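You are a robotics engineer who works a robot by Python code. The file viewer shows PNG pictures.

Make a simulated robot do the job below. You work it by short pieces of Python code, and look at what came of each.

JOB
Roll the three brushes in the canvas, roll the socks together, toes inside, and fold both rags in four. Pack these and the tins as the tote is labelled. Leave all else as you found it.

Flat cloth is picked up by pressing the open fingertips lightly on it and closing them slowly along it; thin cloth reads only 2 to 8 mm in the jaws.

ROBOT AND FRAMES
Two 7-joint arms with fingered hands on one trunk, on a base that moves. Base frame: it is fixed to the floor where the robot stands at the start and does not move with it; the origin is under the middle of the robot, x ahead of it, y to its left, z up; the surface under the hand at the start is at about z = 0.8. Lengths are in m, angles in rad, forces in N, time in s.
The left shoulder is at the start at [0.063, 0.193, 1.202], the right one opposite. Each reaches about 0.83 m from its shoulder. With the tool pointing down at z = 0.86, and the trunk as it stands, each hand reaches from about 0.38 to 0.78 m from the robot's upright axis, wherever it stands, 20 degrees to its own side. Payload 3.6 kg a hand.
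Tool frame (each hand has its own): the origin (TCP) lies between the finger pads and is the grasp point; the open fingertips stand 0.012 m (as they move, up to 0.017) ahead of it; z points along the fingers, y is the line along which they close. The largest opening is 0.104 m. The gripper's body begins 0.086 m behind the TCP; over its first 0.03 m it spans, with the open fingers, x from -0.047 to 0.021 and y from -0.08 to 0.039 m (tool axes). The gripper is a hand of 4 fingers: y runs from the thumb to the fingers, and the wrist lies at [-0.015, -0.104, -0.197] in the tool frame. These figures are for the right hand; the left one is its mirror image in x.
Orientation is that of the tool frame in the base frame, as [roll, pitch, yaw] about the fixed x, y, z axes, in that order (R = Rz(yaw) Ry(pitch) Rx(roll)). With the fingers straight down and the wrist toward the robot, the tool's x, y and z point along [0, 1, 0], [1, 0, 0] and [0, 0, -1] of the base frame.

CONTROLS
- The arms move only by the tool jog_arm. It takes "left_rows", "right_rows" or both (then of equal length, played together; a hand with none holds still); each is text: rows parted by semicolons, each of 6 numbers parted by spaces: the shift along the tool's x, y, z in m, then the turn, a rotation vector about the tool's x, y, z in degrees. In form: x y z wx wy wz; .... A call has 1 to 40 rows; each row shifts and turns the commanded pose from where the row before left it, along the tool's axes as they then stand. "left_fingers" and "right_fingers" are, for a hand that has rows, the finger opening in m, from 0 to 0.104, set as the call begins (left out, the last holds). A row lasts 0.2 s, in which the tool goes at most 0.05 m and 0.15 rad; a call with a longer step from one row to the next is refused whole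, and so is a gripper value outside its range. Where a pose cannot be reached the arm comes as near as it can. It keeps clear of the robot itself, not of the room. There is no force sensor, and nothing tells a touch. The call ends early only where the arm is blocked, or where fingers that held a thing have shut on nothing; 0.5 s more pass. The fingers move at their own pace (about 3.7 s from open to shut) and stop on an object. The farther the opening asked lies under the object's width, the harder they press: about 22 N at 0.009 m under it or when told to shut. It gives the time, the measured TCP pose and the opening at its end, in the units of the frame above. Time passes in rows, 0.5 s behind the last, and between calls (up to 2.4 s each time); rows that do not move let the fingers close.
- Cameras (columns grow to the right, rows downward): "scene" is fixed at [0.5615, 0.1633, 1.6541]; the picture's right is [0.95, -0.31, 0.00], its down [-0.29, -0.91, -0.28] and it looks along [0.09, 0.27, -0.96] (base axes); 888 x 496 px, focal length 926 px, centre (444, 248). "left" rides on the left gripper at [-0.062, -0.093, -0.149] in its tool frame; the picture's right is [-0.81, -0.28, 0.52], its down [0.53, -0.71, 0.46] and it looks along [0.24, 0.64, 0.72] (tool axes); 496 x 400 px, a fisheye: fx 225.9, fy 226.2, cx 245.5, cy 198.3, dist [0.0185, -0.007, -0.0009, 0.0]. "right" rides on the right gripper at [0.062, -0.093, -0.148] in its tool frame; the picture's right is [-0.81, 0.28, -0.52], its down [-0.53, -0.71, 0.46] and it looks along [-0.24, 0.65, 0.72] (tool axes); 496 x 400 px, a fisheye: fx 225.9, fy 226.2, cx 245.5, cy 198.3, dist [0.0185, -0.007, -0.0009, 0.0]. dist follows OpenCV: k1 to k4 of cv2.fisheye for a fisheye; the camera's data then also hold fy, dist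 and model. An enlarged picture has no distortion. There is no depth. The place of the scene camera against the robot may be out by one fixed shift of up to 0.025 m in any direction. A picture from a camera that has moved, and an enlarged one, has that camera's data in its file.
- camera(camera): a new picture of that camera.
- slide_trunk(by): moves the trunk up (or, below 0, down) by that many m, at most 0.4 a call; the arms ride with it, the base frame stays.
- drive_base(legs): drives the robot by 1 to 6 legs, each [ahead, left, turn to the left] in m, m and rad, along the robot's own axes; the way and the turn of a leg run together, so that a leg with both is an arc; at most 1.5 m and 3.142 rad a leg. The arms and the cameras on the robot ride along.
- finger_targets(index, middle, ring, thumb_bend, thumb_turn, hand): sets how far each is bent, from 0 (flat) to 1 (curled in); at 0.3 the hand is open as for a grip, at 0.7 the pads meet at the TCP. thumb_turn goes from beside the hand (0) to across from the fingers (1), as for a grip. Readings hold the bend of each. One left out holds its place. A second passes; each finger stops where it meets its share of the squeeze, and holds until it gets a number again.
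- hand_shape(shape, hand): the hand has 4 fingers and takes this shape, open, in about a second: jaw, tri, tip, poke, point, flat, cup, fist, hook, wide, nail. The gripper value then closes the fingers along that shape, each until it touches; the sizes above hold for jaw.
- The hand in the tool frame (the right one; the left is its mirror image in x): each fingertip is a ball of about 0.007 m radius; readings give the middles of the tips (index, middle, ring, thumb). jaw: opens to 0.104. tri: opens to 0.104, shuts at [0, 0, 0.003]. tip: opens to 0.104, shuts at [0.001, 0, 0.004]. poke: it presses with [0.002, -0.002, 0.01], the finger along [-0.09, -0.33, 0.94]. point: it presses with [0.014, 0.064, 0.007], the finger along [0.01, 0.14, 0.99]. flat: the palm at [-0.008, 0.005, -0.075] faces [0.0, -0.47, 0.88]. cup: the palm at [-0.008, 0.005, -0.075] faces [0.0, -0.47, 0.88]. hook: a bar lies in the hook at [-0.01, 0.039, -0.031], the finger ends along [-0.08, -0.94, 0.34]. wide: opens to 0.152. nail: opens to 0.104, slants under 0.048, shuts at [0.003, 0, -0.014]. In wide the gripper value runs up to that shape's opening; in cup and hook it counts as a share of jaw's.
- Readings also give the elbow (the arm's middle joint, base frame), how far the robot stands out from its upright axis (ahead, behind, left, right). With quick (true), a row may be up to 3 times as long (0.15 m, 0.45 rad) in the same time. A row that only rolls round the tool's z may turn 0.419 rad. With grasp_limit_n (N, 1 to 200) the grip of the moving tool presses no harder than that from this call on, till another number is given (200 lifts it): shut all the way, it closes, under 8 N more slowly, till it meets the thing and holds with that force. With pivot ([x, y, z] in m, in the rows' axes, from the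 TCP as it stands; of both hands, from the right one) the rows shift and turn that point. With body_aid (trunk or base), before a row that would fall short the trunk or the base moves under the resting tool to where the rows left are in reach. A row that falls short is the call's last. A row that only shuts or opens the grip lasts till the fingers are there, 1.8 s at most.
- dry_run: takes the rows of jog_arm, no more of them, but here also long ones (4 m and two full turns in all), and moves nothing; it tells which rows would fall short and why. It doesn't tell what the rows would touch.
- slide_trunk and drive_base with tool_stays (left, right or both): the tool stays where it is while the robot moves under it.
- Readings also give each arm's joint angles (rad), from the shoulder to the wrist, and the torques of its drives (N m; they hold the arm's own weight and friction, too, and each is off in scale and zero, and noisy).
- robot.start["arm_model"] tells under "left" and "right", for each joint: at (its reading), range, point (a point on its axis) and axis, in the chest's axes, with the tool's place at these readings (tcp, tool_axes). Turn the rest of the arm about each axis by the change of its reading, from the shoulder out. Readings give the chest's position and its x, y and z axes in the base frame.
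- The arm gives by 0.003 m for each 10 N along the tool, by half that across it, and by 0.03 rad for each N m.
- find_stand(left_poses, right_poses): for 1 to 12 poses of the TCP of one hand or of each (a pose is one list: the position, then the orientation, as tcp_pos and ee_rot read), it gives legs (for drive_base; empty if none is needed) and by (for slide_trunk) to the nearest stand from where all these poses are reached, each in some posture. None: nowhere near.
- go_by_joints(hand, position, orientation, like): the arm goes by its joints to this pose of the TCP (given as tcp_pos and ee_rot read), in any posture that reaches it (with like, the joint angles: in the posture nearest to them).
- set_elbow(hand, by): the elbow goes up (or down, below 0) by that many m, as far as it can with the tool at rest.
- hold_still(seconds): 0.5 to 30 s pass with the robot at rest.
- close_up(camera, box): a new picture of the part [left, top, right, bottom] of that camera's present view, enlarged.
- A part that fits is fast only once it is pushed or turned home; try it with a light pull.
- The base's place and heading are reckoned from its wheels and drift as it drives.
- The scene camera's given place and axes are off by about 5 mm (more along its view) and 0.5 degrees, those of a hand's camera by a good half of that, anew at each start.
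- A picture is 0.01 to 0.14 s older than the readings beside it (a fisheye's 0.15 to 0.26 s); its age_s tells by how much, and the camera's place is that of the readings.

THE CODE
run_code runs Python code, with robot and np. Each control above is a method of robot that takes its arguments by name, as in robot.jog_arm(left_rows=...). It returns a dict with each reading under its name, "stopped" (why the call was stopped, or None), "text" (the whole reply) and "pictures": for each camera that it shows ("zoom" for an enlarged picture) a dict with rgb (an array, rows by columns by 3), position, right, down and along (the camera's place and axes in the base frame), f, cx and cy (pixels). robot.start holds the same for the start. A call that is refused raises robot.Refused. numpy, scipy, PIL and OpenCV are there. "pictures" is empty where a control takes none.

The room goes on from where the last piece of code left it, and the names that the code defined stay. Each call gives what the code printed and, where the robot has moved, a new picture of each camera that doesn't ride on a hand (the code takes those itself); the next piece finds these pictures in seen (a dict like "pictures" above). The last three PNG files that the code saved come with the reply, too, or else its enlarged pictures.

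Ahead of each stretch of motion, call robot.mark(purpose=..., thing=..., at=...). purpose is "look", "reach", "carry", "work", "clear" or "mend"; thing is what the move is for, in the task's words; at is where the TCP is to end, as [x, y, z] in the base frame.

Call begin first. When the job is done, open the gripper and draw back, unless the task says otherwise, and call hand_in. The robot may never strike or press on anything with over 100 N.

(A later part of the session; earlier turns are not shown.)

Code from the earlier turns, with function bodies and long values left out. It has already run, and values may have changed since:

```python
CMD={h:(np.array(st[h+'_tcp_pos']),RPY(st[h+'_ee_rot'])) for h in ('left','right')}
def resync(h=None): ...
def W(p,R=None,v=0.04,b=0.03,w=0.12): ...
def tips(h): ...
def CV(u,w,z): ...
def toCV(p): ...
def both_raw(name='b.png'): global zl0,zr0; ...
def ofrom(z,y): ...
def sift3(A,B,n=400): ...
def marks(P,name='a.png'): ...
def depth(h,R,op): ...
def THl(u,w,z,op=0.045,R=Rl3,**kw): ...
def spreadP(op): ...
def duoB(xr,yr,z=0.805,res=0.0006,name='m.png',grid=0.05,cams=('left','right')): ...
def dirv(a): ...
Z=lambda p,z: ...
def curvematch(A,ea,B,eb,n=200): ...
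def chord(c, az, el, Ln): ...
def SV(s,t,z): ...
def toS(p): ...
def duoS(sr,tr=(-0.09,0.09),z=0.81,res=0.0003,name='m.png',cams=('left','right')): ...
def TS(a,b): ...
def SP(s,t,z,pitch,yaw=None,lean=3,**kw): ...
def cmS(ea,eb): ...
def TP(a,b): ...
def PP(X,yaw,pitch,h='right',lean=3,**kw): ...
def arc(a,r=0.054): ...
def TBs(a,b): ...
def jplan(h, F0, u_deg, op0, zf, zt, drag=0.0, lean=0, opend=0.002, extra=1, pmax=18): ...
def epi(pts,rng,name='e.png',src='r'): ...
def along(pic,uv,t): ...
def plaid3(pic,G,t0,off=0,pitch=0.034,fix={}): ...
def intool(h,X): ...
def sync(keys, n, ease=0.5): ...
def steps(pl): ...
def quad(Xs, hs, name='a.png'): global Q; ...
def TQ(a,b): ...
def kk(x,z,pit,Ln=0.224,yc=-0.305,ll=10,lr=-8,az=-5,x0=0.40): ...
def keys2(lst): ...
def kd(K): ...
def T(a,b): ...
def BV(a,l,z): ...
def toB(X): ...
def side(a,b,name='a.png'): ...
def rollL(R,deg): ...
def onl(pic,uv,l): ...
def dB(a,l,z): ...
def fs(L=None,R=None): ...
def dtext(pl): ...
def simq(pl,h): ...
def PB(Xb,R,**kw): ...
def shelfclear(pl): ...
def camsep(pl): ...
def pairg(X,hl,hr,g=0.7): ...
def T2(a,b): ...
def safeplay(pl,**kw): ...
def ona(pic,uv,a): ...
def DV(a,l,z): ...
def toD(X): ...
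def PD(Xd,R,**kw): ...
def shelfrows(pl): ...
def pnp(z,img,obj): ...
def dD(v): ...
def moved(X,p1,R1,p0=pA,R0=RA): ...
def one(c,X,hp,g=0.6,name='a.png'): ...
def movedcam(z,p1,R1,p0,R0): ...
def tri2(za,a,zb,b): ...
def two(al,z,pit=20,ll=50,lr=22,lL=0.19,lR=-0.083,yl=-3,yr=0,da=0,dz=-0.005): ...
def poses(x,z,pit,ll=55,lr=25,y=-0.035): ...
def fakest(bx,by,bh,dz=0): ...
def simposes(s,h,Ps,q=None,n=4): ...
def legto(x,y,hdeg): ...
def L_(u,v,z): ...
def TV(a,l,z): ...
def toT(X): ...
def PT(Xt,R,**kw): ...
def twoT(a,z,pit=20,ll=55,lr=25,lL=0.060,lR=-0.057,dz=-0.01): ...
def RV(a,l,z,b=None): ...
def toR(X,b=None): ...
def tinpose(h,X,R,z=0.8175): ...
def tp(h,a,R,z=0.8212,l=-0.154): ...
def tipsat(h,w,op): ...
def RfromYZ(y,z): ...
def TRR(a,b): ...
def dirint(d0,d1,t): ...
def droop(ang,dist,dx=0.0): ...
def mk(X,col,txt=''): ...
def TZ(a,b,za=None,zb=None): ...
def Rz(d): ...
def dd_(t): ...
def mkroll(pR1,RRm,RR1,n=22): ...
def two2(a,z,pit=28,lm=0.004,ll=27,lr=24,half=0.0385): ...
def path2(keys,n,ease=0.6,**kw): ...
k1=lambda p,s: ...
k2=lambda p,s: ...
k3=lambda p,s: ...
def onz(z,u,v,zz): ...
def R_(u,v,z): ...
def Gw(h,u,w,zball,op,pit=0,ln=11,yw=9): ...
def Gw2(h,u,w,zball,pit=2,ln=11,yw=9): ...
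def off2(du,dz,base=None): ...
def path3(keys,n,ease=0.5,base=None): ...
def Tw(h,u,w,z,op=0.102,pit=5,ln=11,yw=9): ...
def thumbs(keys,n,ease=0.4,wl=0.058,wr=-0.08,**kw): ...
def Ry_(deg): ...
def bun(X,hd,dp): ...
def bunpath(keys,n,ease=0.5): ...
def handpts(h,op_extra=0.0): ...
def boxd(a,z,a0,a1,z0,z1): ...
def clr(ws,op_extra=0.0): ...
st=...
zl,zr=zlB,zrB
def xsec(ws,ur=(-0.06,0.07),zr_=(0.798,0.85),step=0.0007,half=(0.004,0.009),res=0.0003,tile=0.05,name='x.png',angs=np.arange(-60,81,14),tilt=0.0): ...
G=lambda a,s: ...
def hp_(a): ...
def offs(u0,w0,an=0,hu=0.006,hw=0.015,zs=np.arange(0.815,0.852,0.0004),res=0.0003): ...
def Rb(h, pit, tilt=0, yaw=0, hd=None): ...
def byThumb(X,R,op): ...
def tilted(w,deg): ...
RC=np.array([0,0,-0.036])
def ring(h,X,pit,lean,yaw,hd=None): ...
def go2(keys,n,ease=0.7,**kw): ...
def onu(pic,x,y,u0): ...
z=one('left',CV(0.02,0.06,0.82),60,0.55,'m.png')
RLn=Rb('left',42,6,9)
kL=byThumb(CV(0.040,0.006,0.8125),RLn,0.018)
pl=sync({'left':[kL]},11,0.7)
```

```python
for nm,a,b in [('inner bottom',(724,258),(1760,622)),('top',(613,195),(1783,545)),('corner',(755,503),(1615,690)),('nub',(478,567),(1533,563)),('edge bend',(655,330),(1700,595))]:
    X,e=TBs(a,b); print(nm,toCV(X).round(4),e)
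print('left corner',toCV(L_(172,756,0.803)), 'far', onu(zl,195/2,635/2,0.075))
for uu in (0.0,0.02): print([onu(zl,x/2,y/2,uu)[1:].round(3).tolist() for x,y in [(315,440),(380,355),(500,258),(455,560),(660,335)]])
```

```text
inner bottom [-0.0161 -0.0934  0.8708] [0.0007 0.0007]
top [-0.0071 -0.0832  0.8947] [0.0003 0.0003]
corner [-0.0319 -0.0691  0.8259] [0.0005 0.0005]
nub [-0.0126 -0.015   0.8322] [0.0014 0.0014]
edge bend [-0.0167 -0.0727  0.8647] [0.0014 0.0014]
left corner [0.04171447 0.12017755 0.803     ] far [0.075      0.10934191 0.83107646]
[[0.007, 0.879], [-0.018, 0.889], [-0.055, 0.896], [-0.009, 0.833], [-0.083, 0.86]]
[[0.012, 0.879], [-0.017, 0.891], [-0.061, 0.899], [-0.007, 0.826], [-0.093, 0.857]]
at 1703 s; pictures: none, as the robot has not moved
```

```python
RR_=Rb('right',17,-6,6)
k1=W(CV(0.012,-0.070,0.845),Rb('right',22,-4,11)); k2=W(CV(0.012,-0.060,0.838),RR_); k3=W(CV(0.020,-0.060,0.8365),RR_)
for k in (k1,k2): print([toCV(t).round(3).tolist() for t in tipsat('right',k,0.098)])
pl=sync({'right':[k1,k2]},8,0.6); print(camsep(pl), toCV(k3['p']+RR_@RC).round(3), camsep({'right':[(k3['p'],k3['R'])]}))
robot.mark(purpose='reach',thing='canvas roll with the brushes',at=k3['p'].tolist())
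if go2({'right':[k1,k2]},8,0.6):
    robot.mark(purpose='work',thing='canvas roll with the brushes',at=k3['p'].tolist())
    if go2({'right':[k3]},22,0.1,rf=0.012,grasp_limit_n=4):
        for h in ('left','right'): print([toCV(t).round(4).tolist() for t in tips(h)], st[h+'_bend'])
        pairg(CV(0.02,-0.02,0.85),160,150,0.6)
```

```text
[[0.064, -0.057, 0.864], [0.067, -0.074, 0.862], [0.068, -0.091, 0.865], [-0.039, -0.076, 0.82]]
[[0.067, -0.052, 0.852], [0.068, -0.069, 0.85], [0.068, -0.086, 0.852], [-0.041, -0.061, 0.818]]
0.07563468160993955 [ 0.009 -0.064  0.871] 0.07861324798813006
left: p=[0.4648 0.0075 0.8257] err=[-0.2 -0.8  0.2]mm 0.1deg open=0.0164 q=[ 0.75  0.36 -0.78  1.98 -0.6  -0.81  1.09]
right: p=[ 0.4312 -0.0597  0.8388] err=[ 0.6 -0.5  0.8]mm 0.2deg open=0.0981 q=[ 1.08  0.59 -0.92  2.2   0.05 -1.39  1.09]
t 1705.1 stopped None chest [-0.0251, -0.0262, 1.1401] base [-0.0833, -0.0304, 0.05]
left: p=[0.4648 0.0076 0.8257] err=[-0.2 -0.7  0.2]mm 0.1deg open=0.0164 q=[ 0.75  0.36 -0.78  1.98 -0.6  -0.81  1.09]
right: p=[ 0.4385 -0.0586  0.8362] err=[-0.1  0.1 -0.3]mm 0.3deg open=0.0122 q=[ 1.09  0.58 -0.92  2.17  0.05 -1.37  1.08]
t 1711.3 stopped None chest [-0.025, -0.0263, 1.1401] base [-0.0833, -0.0304, 0.05]
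[[0.0635, -0.004, 0.835], [0.0657, 0.0133, 0.8308], [0.0643, 0.0306, 0.8293], [0.0395, 0.0053, 0.8121]] [0.64, 0.65, 0.67, 0.64, 1.0]
[[0.0332, -0.053, 0.8363], [0.0335, -0.0699, 0.8352], [0.0354, -0.086, 0.8371], [0.0083, -0.0601, 0.831]] [0.65, 0.65, 0.65, 0.65, 1.0]
right pic starts at col 992 (992, 992, 3) (992, 992, 3)
at 1712 s; pictures: scene, a.png
```

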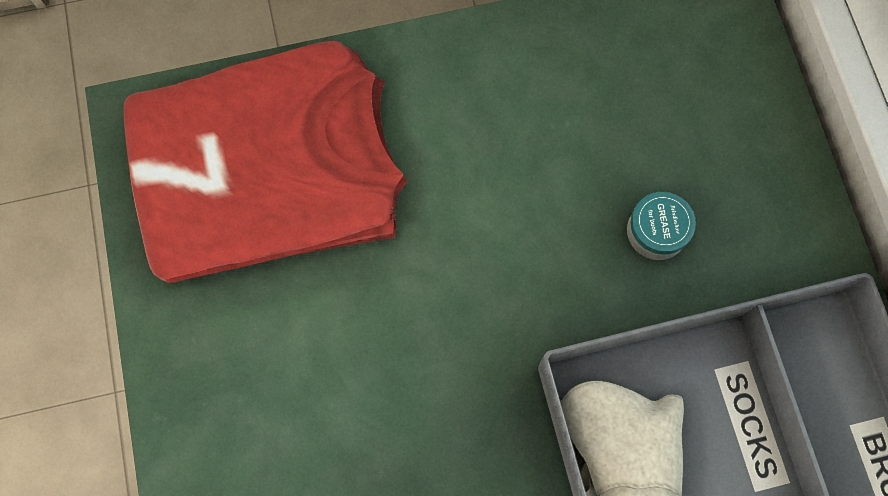

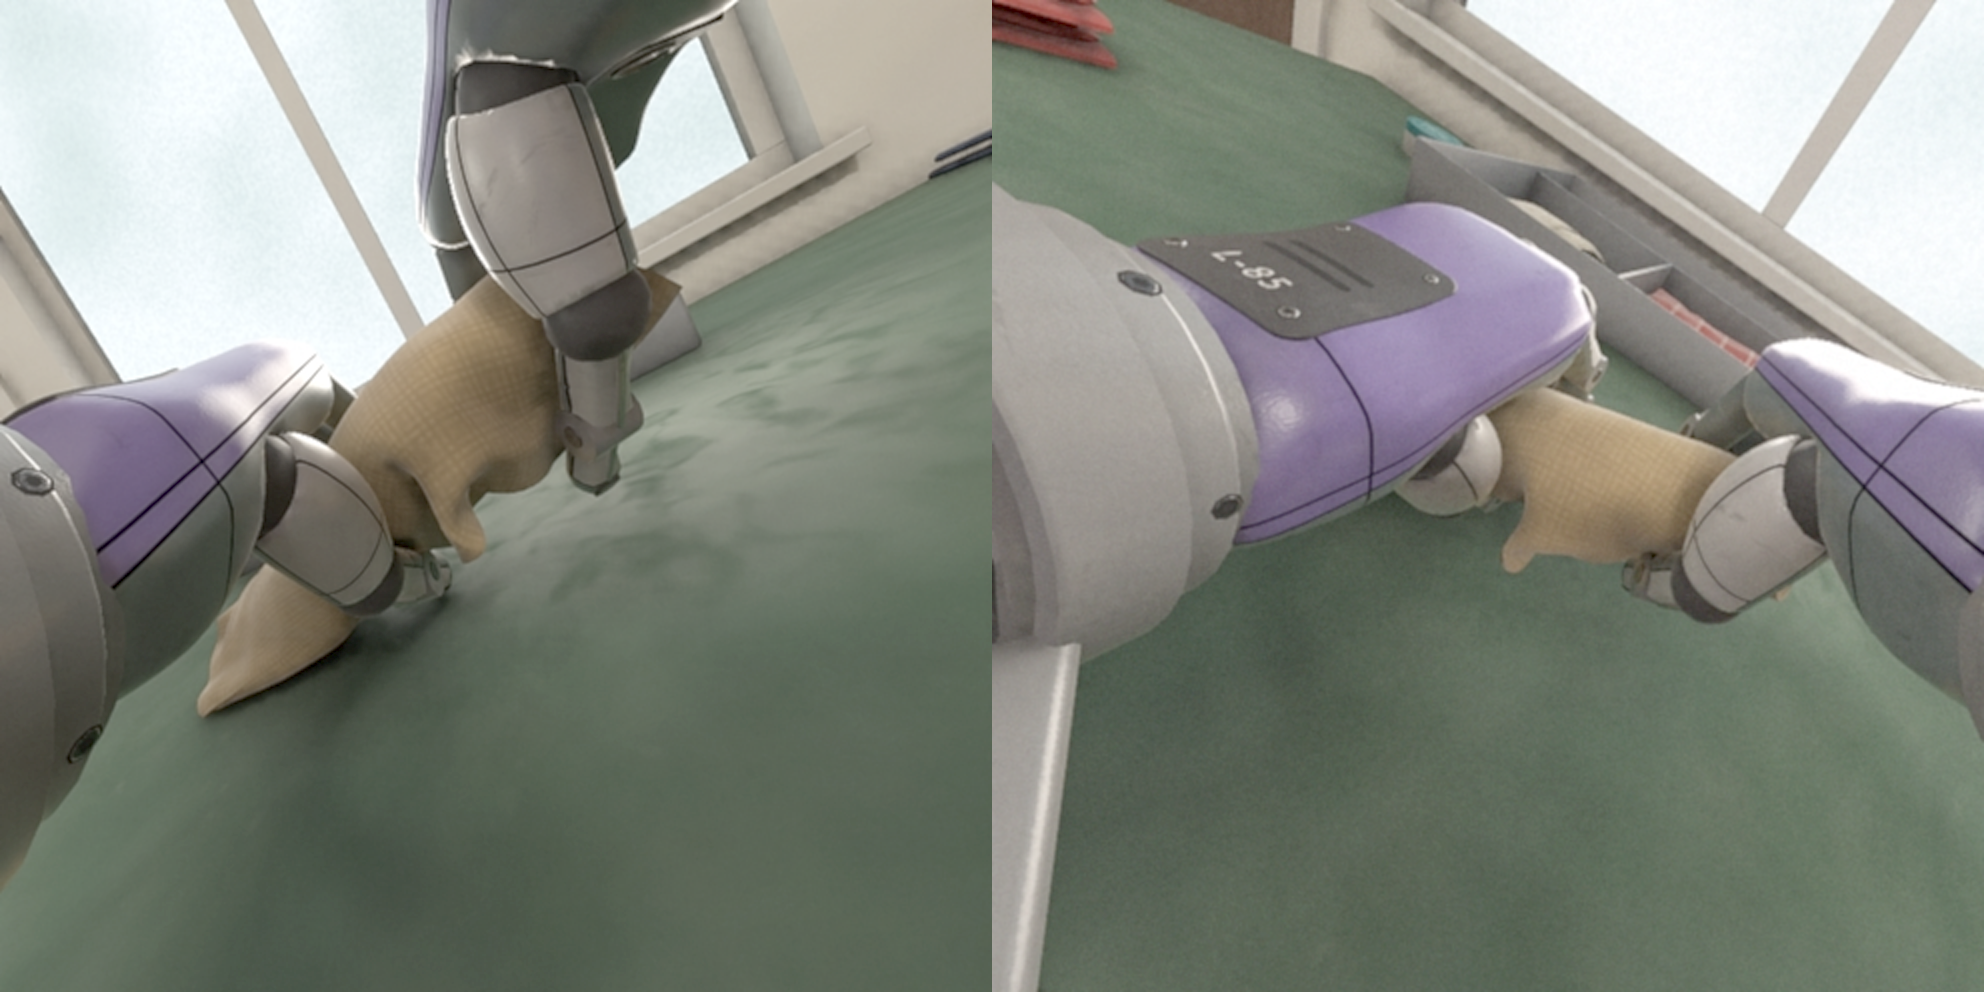

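```python
pR,RR=CMD['right']
r1=W(pR+[0,0,0.011],RR); r2=W(pR+[0,0,0.014],Rb('right',19,-4,6))
l1=byThumb(CV(0.038,0.009,0.8125),Rb('left',43,8,10),0.026); l2=byThumb(CV(0.042,0.041,0.8122),Rb('left',45,11,11),0.028)
robot.mark(purpose='work',thing='canvas roll with the brushes',at=l2['p'].tolist())
if go2({'left':[l1,l2],'right':[r1,r2]},16,0.4,lf=0.028,rf=0.003):
    for h in ('left','right'): print([toCV(t).round(4).tolist() for t in tips(h)], st[h+'_bend'])
    pairg(CV(0.02,0.0,0.85),150,150,0.6)
```

```text
left: p=[0.4679 0.0443 0.8295] err=[ 0.3 -0.1  0.2]mm 0.2deg open=0.029 q=[ 0.68  0.45 -0.67  1.99 -0.62 -0.61  1.22]
right: p=[ 0.4388 -0.0587  0.8502] err=[ 0.2 -0.  -0.3]mm 0.2deg open=0.0023 q=[ 1.12  0.58 -0.95  2.2   0.03 -1.42  1.08]
t 1715.9 stopped None chest [-0.025, -0.0262, 1.1398] base [-0.0833, -0.0304, 0.05]
[[0.0707, 0.0334, 0.8436], [0.0748, 0.0485, 0.8395], [0.0779, 0.0669, 0.8397], [0.0428, 0.0409, 0.8115]] [0.6, 0.59, 0.59, 0.59, 1.0]
[[0.025, -0.0539, 0.8484], [0.0283, -0.0702, 0.8488], [0.0215, -0.0869, 0.8473], [0.0116, -0.0605, 0.8449]] [0.71, 0.7, 0.71, 0.68, 1.0]
right pic starts at col 992 (992, 992, 3) (992, 992, 3)
at 1717 s; pictures: scene, a.png
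```

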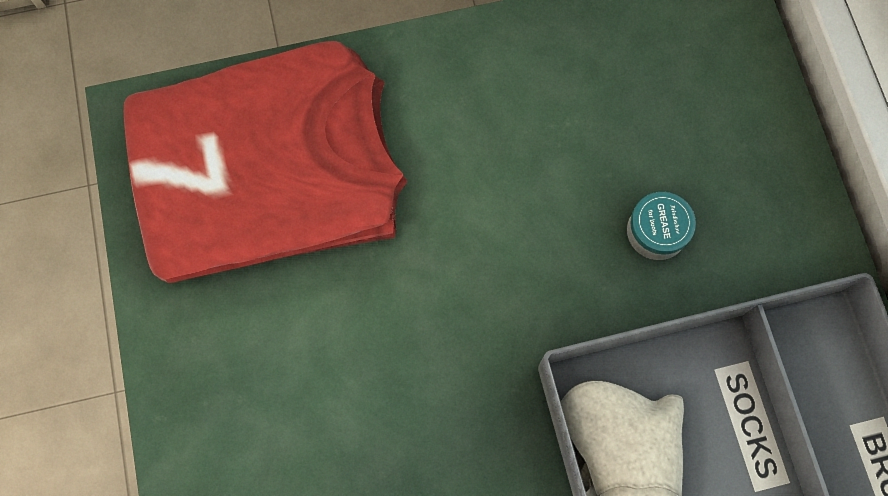

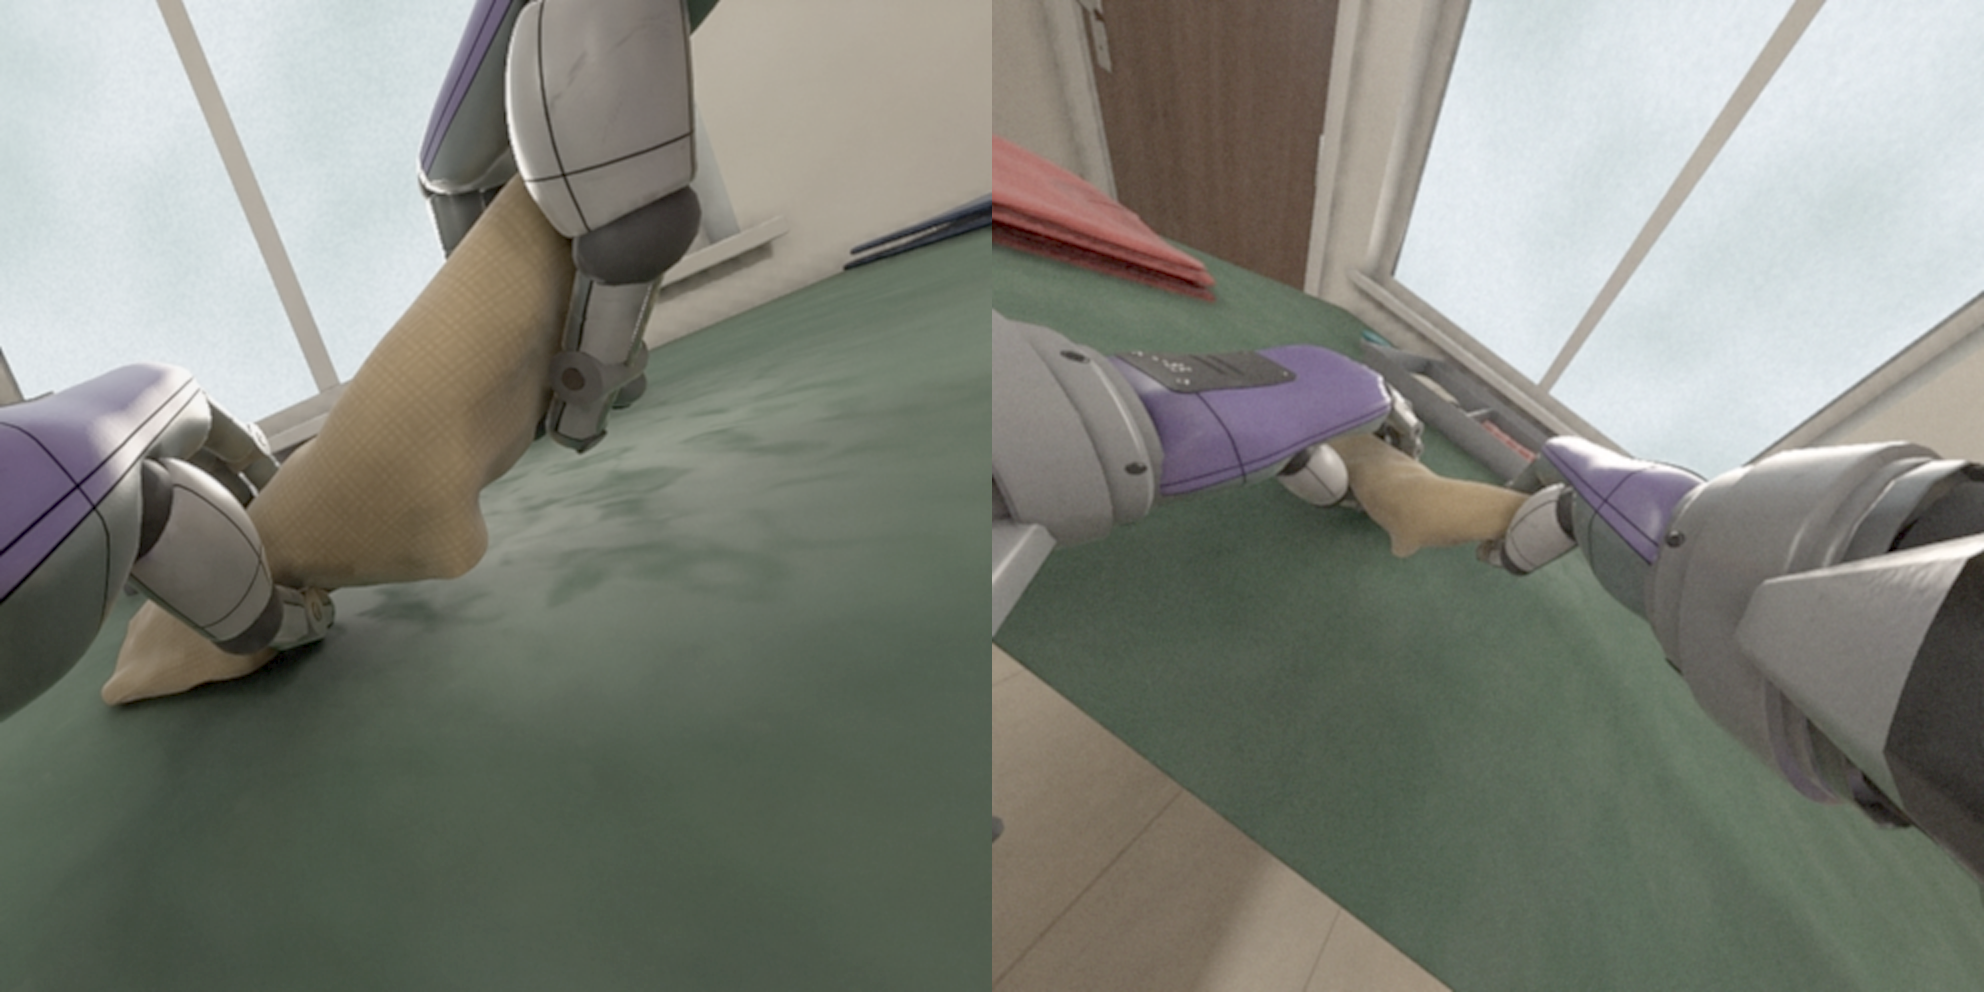

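```python
print('left corner',toCV(L_(115,705,0.802)))
for uu in (0.02,): 
    print('top',[onu(zl,x/2,y/2,uu)[1:].round(3).tolist() for x,y in [(250,505),(310,440),(345,390),(420,300),(520,178)]])
    print('bot',[onu(zl,x/2,y/2,uu)[1:].round(3).tolist() for x,y in [(275,655),(300,588),(460,577),(485,530),(480,490),(535,435)]])
pairg(CV(0.02,0.0,0.855),85,75,0.6)
z=one('left',CV(0.045,0.11,0.815),50,0.55,'m.png')
```

```text
left corner [0.05571584 0.13615258 0.802     ]
top [[0.045, 0.861], [0.018, 0.873], [0.001, 0.884], [-0.033, 0.901], [-0.078, 0.925]]
bot [[0.058, 0.81], [0.041, 0.829], [-0.011, 0.81], [-0.025, 0.822], [-0.028, 0.835], [-0.052, 0.845]]
right pic starts at col 992 (992, 992, 3) (992, 992, 3)
at 1722 s; pictures: a.png, m.png
```

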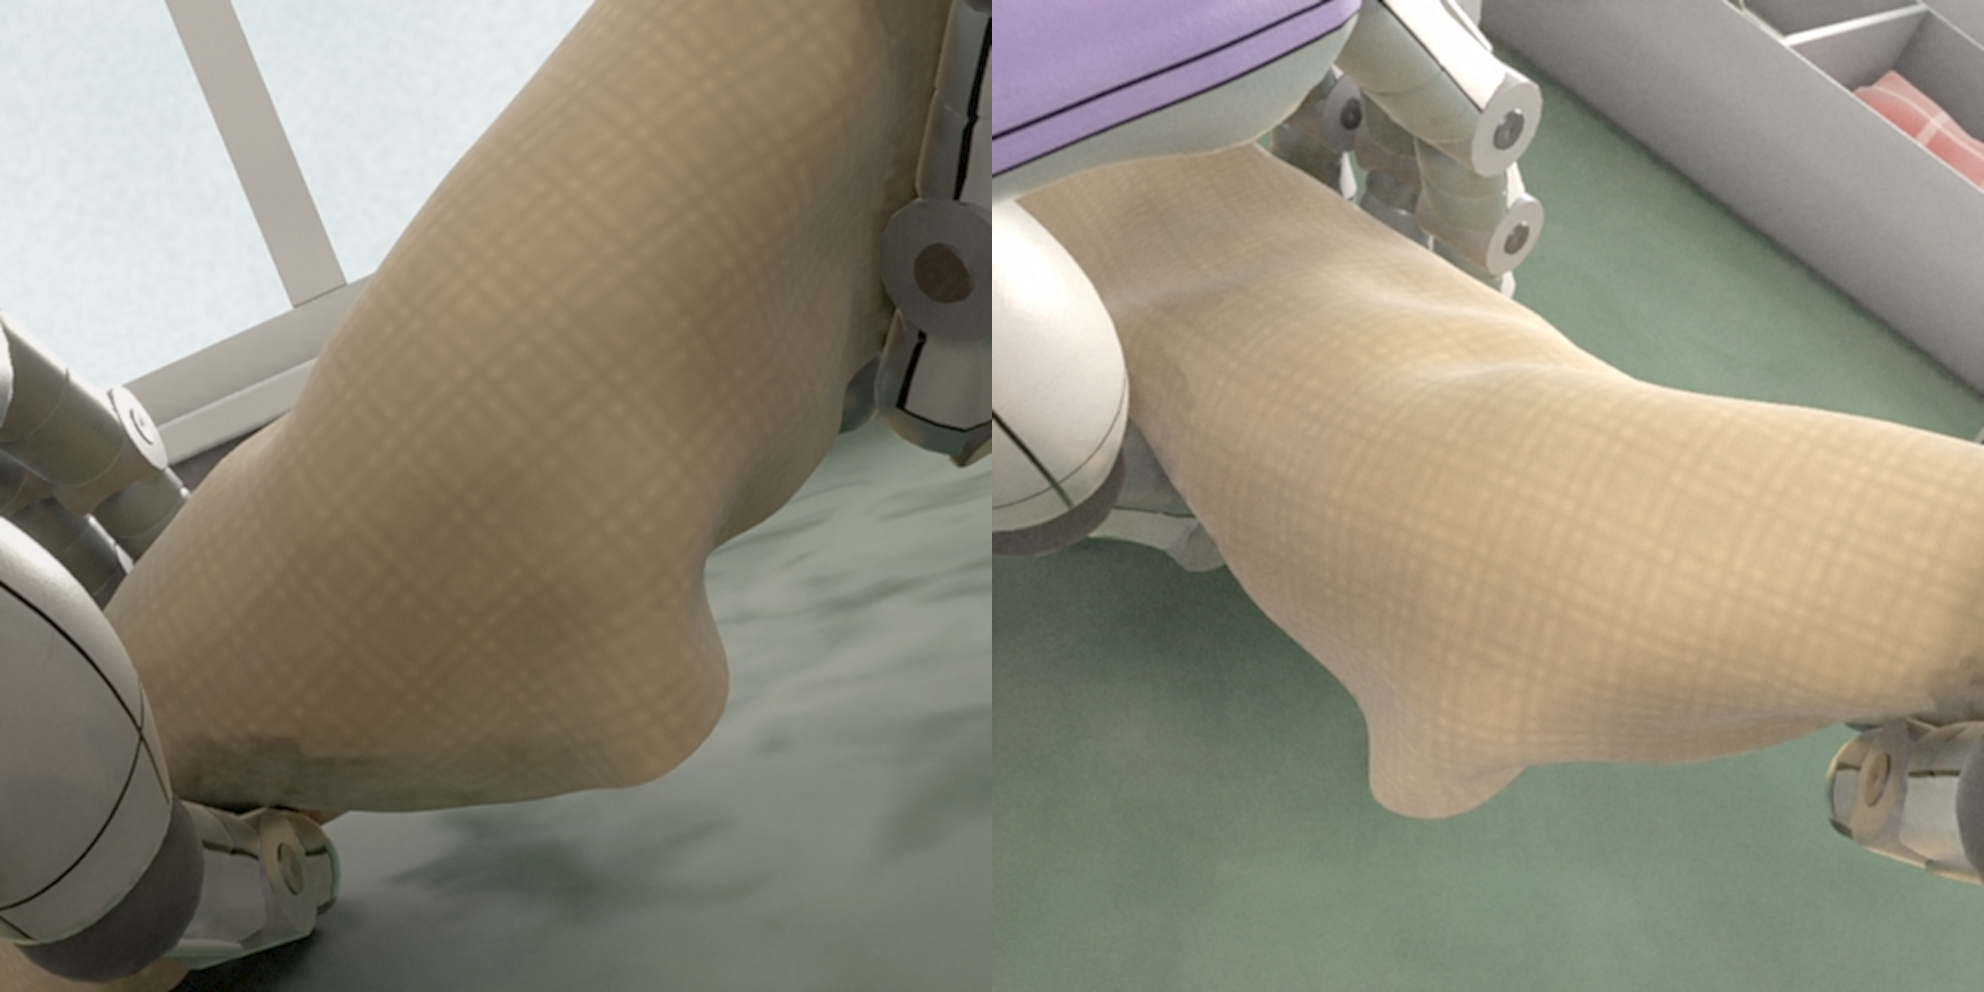

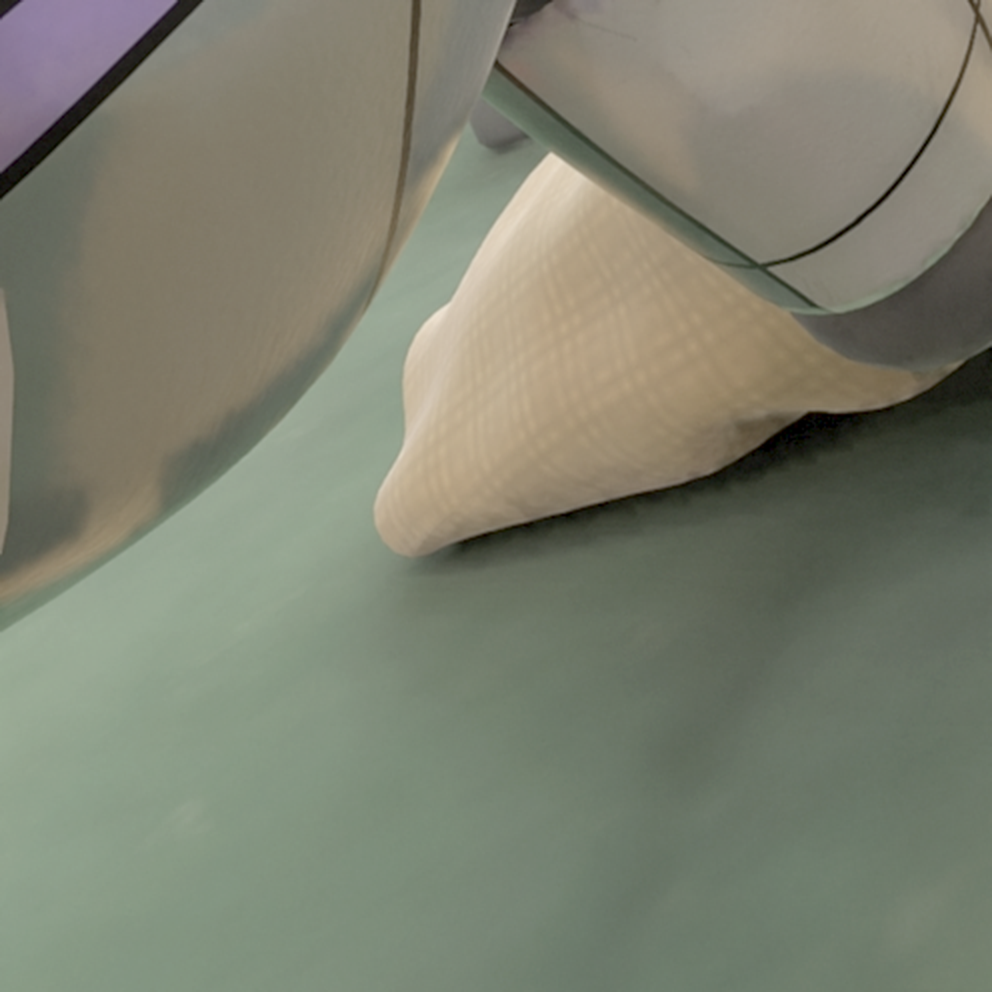

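```python
for h in ('left','right'): print(h,toCV(CMD[h][0]+CMD[h][1]@RC).round(4))
l1=ring('left',CV(0.029,0.051,0.8565),45,10,11); r1=ring('right',CV(0.008,-0.062,0.884),19,4,6)
l2=ring('left',CV(0.027,0.052,0.868),43,7,11); r2=ring('right',CV(0.010,-0.057,0.883),20,5,7)
l3=ring('left',CV(0.022,0.052,0.888),41,4,11); r3=ring('right',CV(0.016,-0.050,0.882),21,6,8)
pl=sync({'left':[l1,l2,l3],'right':[r1,r2,r3]},18,0.4); print(camsep(pl))
robot.mark(purpose='carry',thing='canvas roll with the brushes',at=l3['p'].tolist())
if go2({'left':[l1,l2,l3],'right':[r1,r2,r3]},18,0.4,lf=0.012):
    for h in ('left','right'): print([toCV(t).round(4).tolist() for t in tips(h)], st[h+'_bend'])
    both_raw()
    pairg(CV(0.02,0.01,0.875),130,120,0.6)
```

```text
left [0.0307 0.0519 0.8534]
right [ 0.0082 -0.0631  0.8844]
0.057826071214842414
left: p=[0.4574 0.047  0.8613] err=[ 0.3 -0.3  0.1]mm 0.2deg open=0.0172 q=[ 0.82  0.54 -0.77  2.14 -0.38 -0.88  1.02]
right: p=[ 0.4463 -0.043   0.8491] err=[-0.4  0.4  0.3]mm 0.4deg open=0.0008 q=[ 1.11  0.56 -0.95  2.16 -0.01 -1.34  1.09]
t 1726.6 stopped None chest [-0.0249, -0.0262, 1.1396] base [-0.0833, -0.0304, 0.05]
[[0.0571, 0.0361, 0.8686], [0.0595, 0.0526, 0.8674], [0.0612, 0.0697, 0.8666], [0.0347, 0.0454, 0.8481]] [0.64, 0.65, 0.66, 0.63, 1.0]
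[[0.0382, -0.038, 0.8489], [0.0386, -0.0552, 0.8469], [0.0389, -0.0716, 0.8494], [0.0202, -0.0444, 0.8428]] [0.68, 0.69, 0.69, 0.7, 1.0]
right pic starts at col 992 (992, 992, 3) (992, 992, 3)
at 1729 s; pictures: scene, b.png, a.png
```

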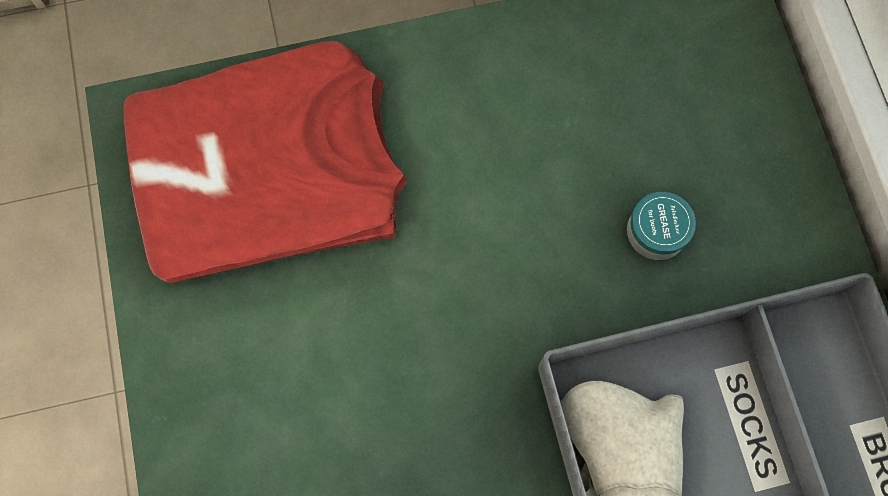

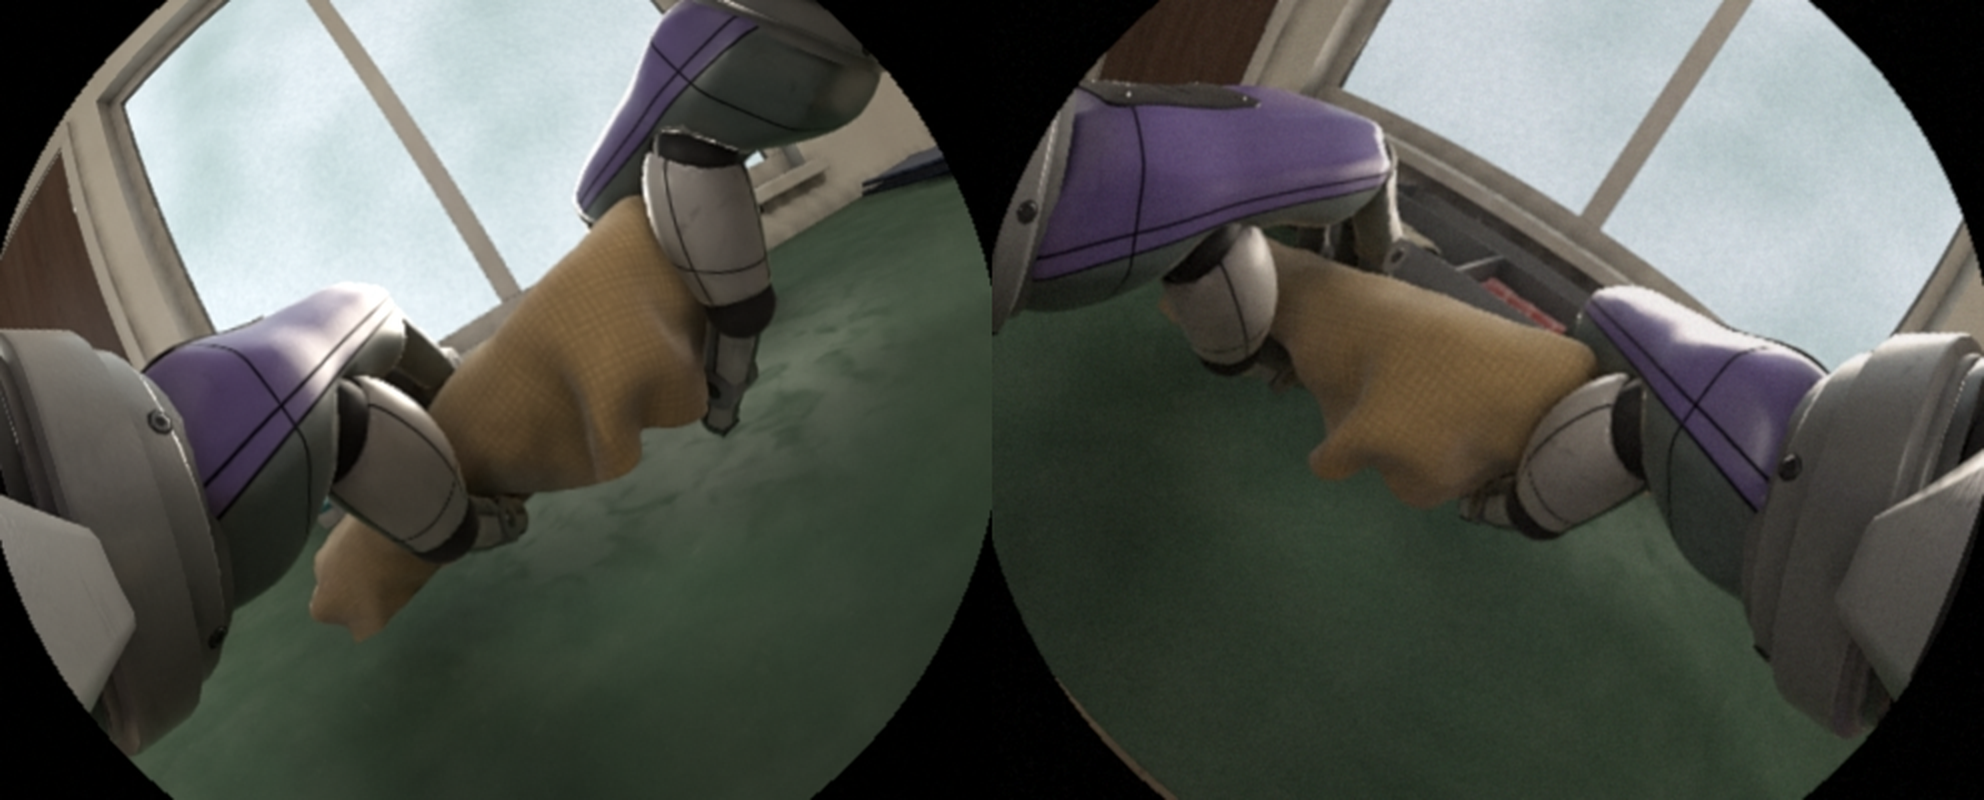

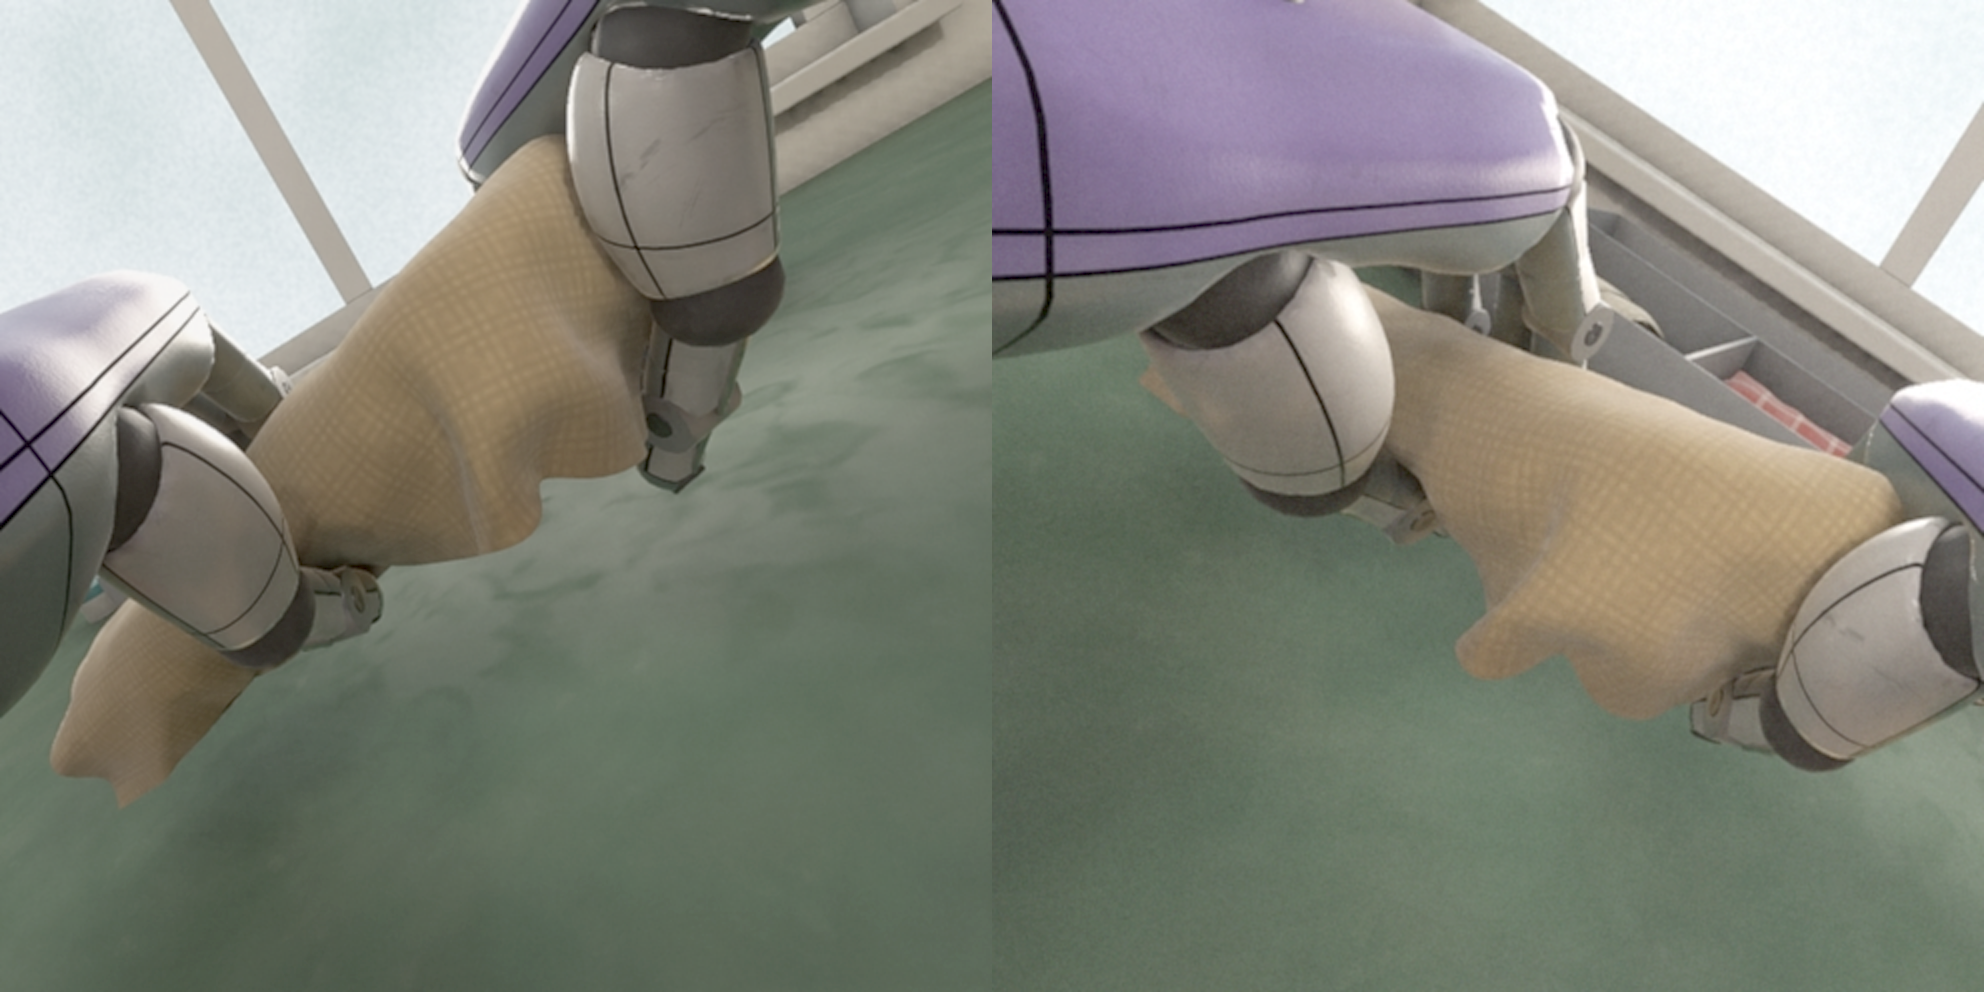

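```python
for nm,a,b in [('L end',(52,760),(1142,380)),('L corner',(120,805),(1180,410)),('nub',(520,535),(1470,670))]:
    X,e=TBs(a,b); print(nm,toCV(X).round(4),e)
for uu in (0.01,0.03): 
    print('top',[onu(zl,x/2,y/2,uu)[1:].round(3).tolist() for x,y in [(52,760),(75,680),(130,600),(245,450),(335,350),(420,250),(540,138)]])
    print('bot',[onu(zl,x/2,y/2,uu)[1:].round(3).tolist() for x,y in [(120,805),(170,772),(255,675),(300,565),(400,563)]])
print(st['left_joint torques'],st['right_joint torques'])
z=one('left',CV(0.04,0.12,0.85),55,0.5,'m.png')
z=one('right',CV(0.04,0.12,0.85),40,0.5,'n.png')
```

```text
L end [-0.0028  0.1079  0.8662] [0.008 0.008]
L corner [0.048  0.1376 0.8233] [0.0058 0.0058]
nub [-0.0347  0.0082  0.8712] [0.0003 0.0003]
top [[0.126, 0.863], [0.11, 0.877], [0.088, 0.887], [0.046, 0.903], [0.016, 0.913], [-0.013, 0.922], [-0.049, 0.93]]
bot [[0.119, 0.844], [0.104, 0.845], [0.073, 0.855], [0.049, 0.873], [0.029, 0.86]]
top [[0.14, 0.855], [0.122, 0.872], [0.097, 0.883], [0.049, 0.902], [0.014, 0.912], [-0.018, 0.923], [-0.06, 0.932]]
bot [[0.132, 0.834], [0.115, 0.835], [0.08, 0.846], [0.053, 0.867], [0.029, 0.853]]
[9.35, 1.18, 4.07, 6.35, -0.56, 0.49, 0.15] [11.9, 1.72, 4.98, 3.86, -0.63, 1.17, 0.19]
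at 1732 s; pictures: m.png, n.png
```

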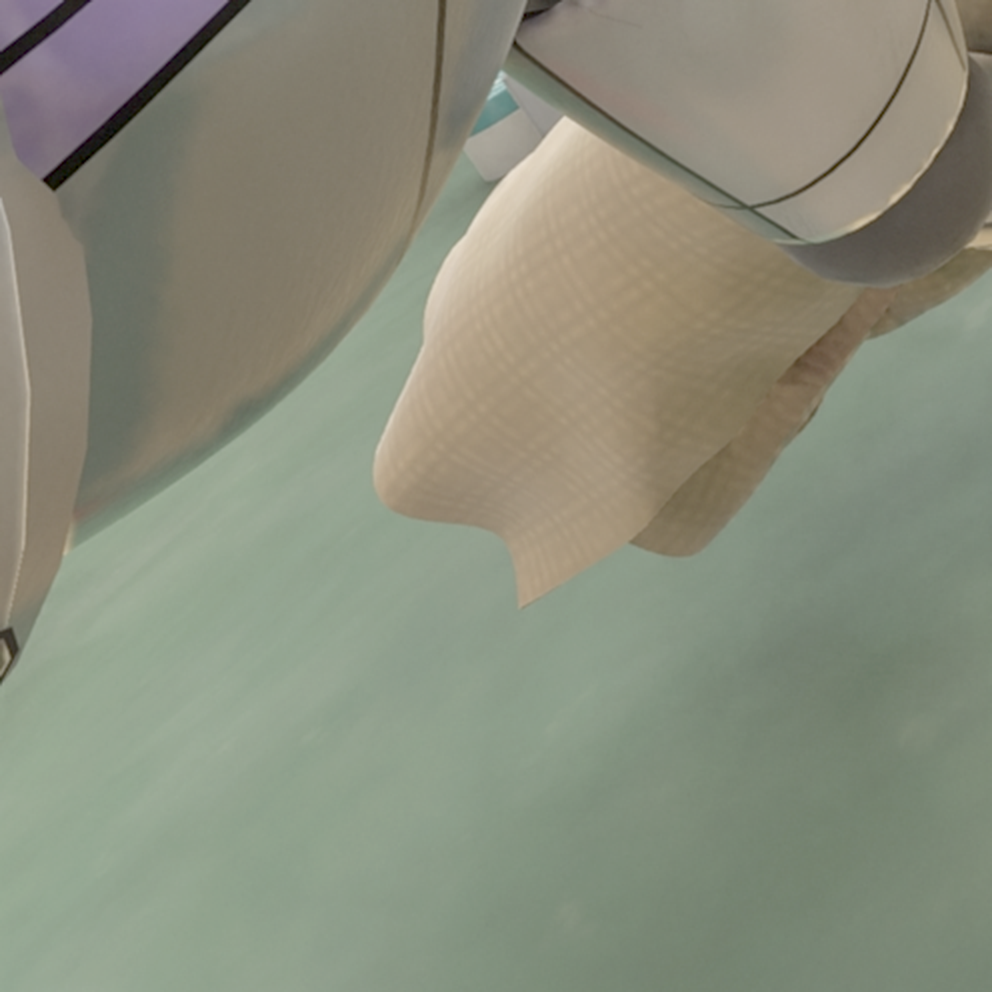

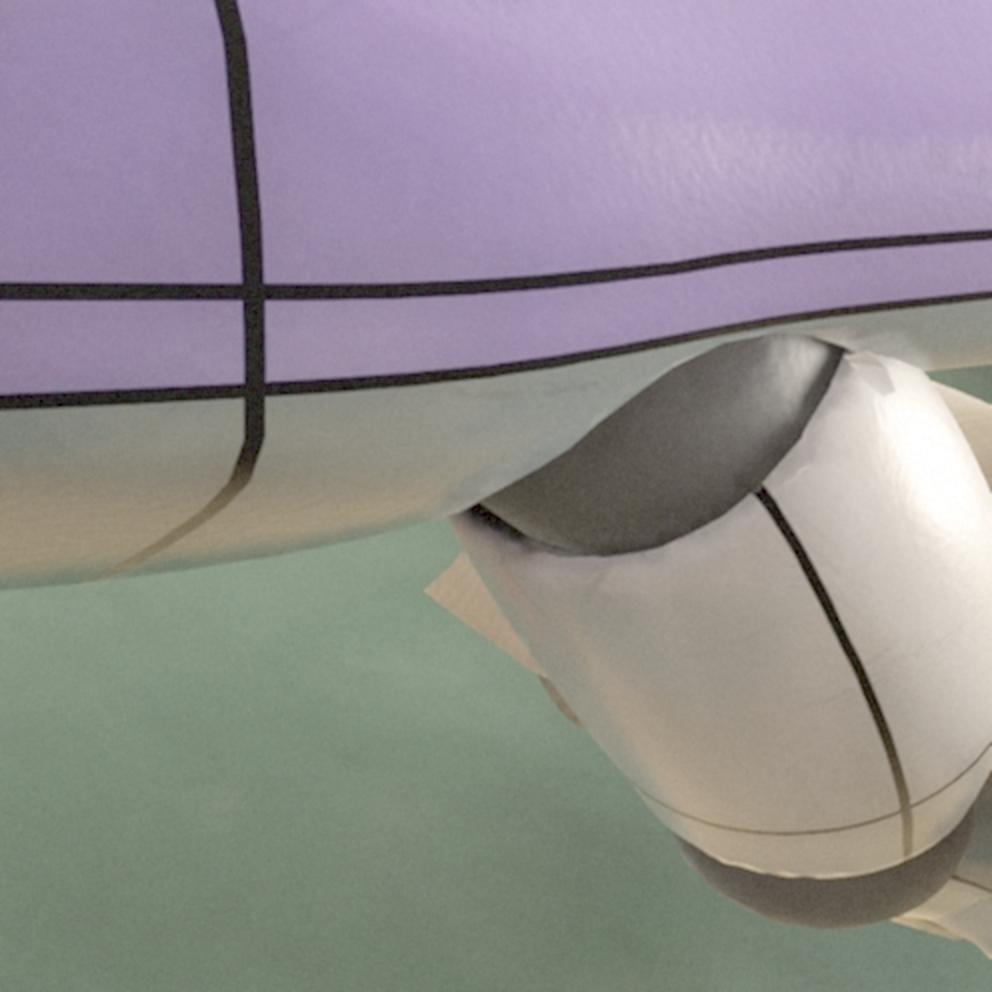

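```python
z=one('left',CV(0.03,0.075,0.852),25,0.5,'m.png')
```

```text
at 1735 s; pictures: m.png
```

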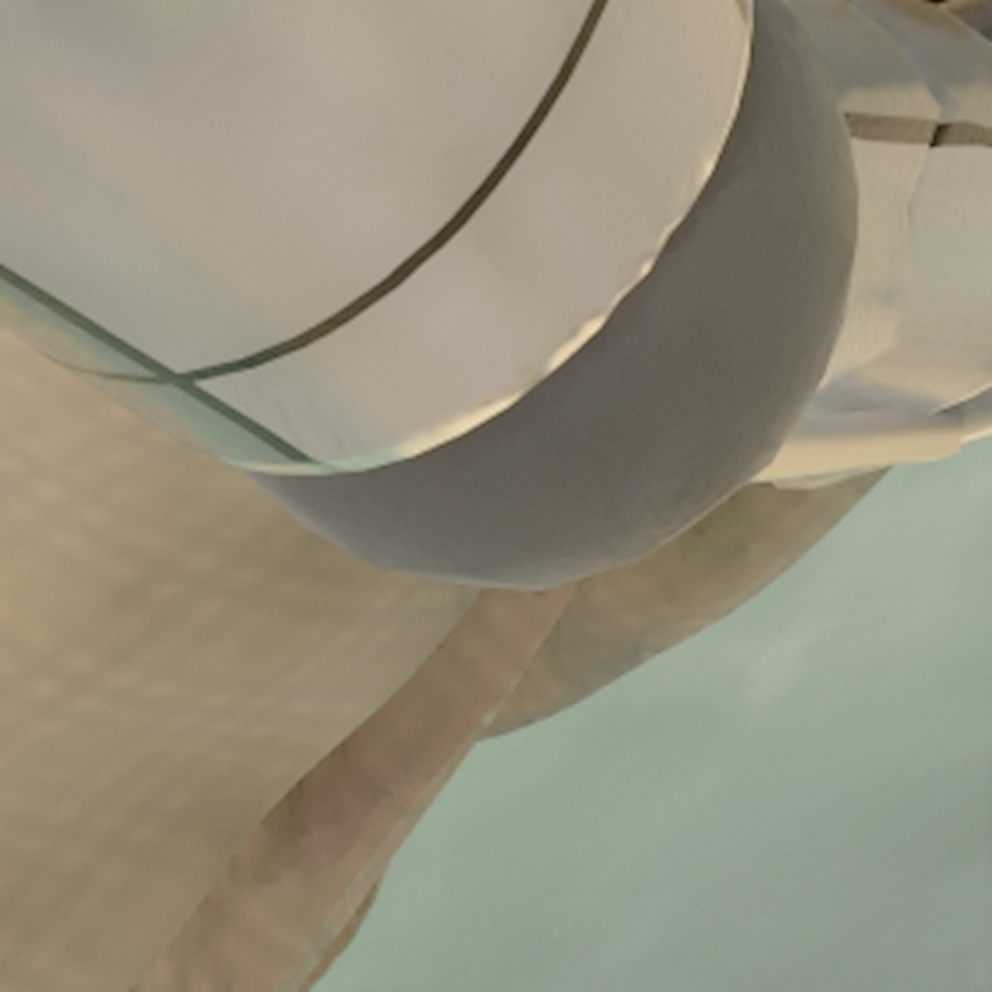

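```python
l1=ring('left',CV(0.022,0.055,0.903),40,-4,14); r1=ring('right',CV(0.014,-0.052,0.886),22,7,15)
l2=ring('left',CV(0.022,0.056,0.943),39,-7,16); r2=ring('right',CV(0.012,-0.053,0.922),23,8,17)
pl=sync({'left':[l1,l2],'right':[r1,r2]},16,0.6); print(camsep(pl),camsep({h:pl[h][-1:] for h in pl}))
if go2({'left':[l1,l2],'right':[r1,r2]},16,0.6):
    for h in ('left','right'): print([toCV(t).round(4).tolist() for t in tips(h)], st[h+'_bend'])
    both_raw()
    pairg(CV(0.02,0.01,0.925),140,130,0.6)
```

```text
0.058536693531279944 0.07732592225453563
left: p=[0.4556 0.0546 0.9147] err=[ 0.2 -0.2  0.2]mm 0.2deg open=0.0164 q=[ 1.04  0.63 -0.82  2.26 -0.09 -1.1   0.77]
right: p=[ 0.4431 -0.0429  0.8903] err=[-0.4  0.4  0.5]mm 0.3deg open=0.0008 q=[ 1.17  0.66 -0.92  2.24  0.15 -1.21  1.03]
t 1741.3 stopped None chest [-0.0251, -0.0262, 1.1403] base [-0.0833, -0.0304, 0.05]
[[0.0552, 0.0416, 0.9198], [0.0596, 0.0573, 0.9209], [0.0602, 0.0751, 0.9249], [0.0332, 0.0565, 0.9024]] [0.65, 0.65, 0.67, 0.63, 1.0]
[[0.0338, -0.0363, 0.8908], [0.037, -0.0532, 0.8884], [0.0395, -0.0695, 0.8904], [0.0174, -0.0451, 0.8836]] [0.68, 0.69, 0.69, 0.7, 1.0]
right pic starts at col 992 (992, 992, 3) (992, 992, 3)
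at 1744 s; pictures: scene, b.png, a.png
```

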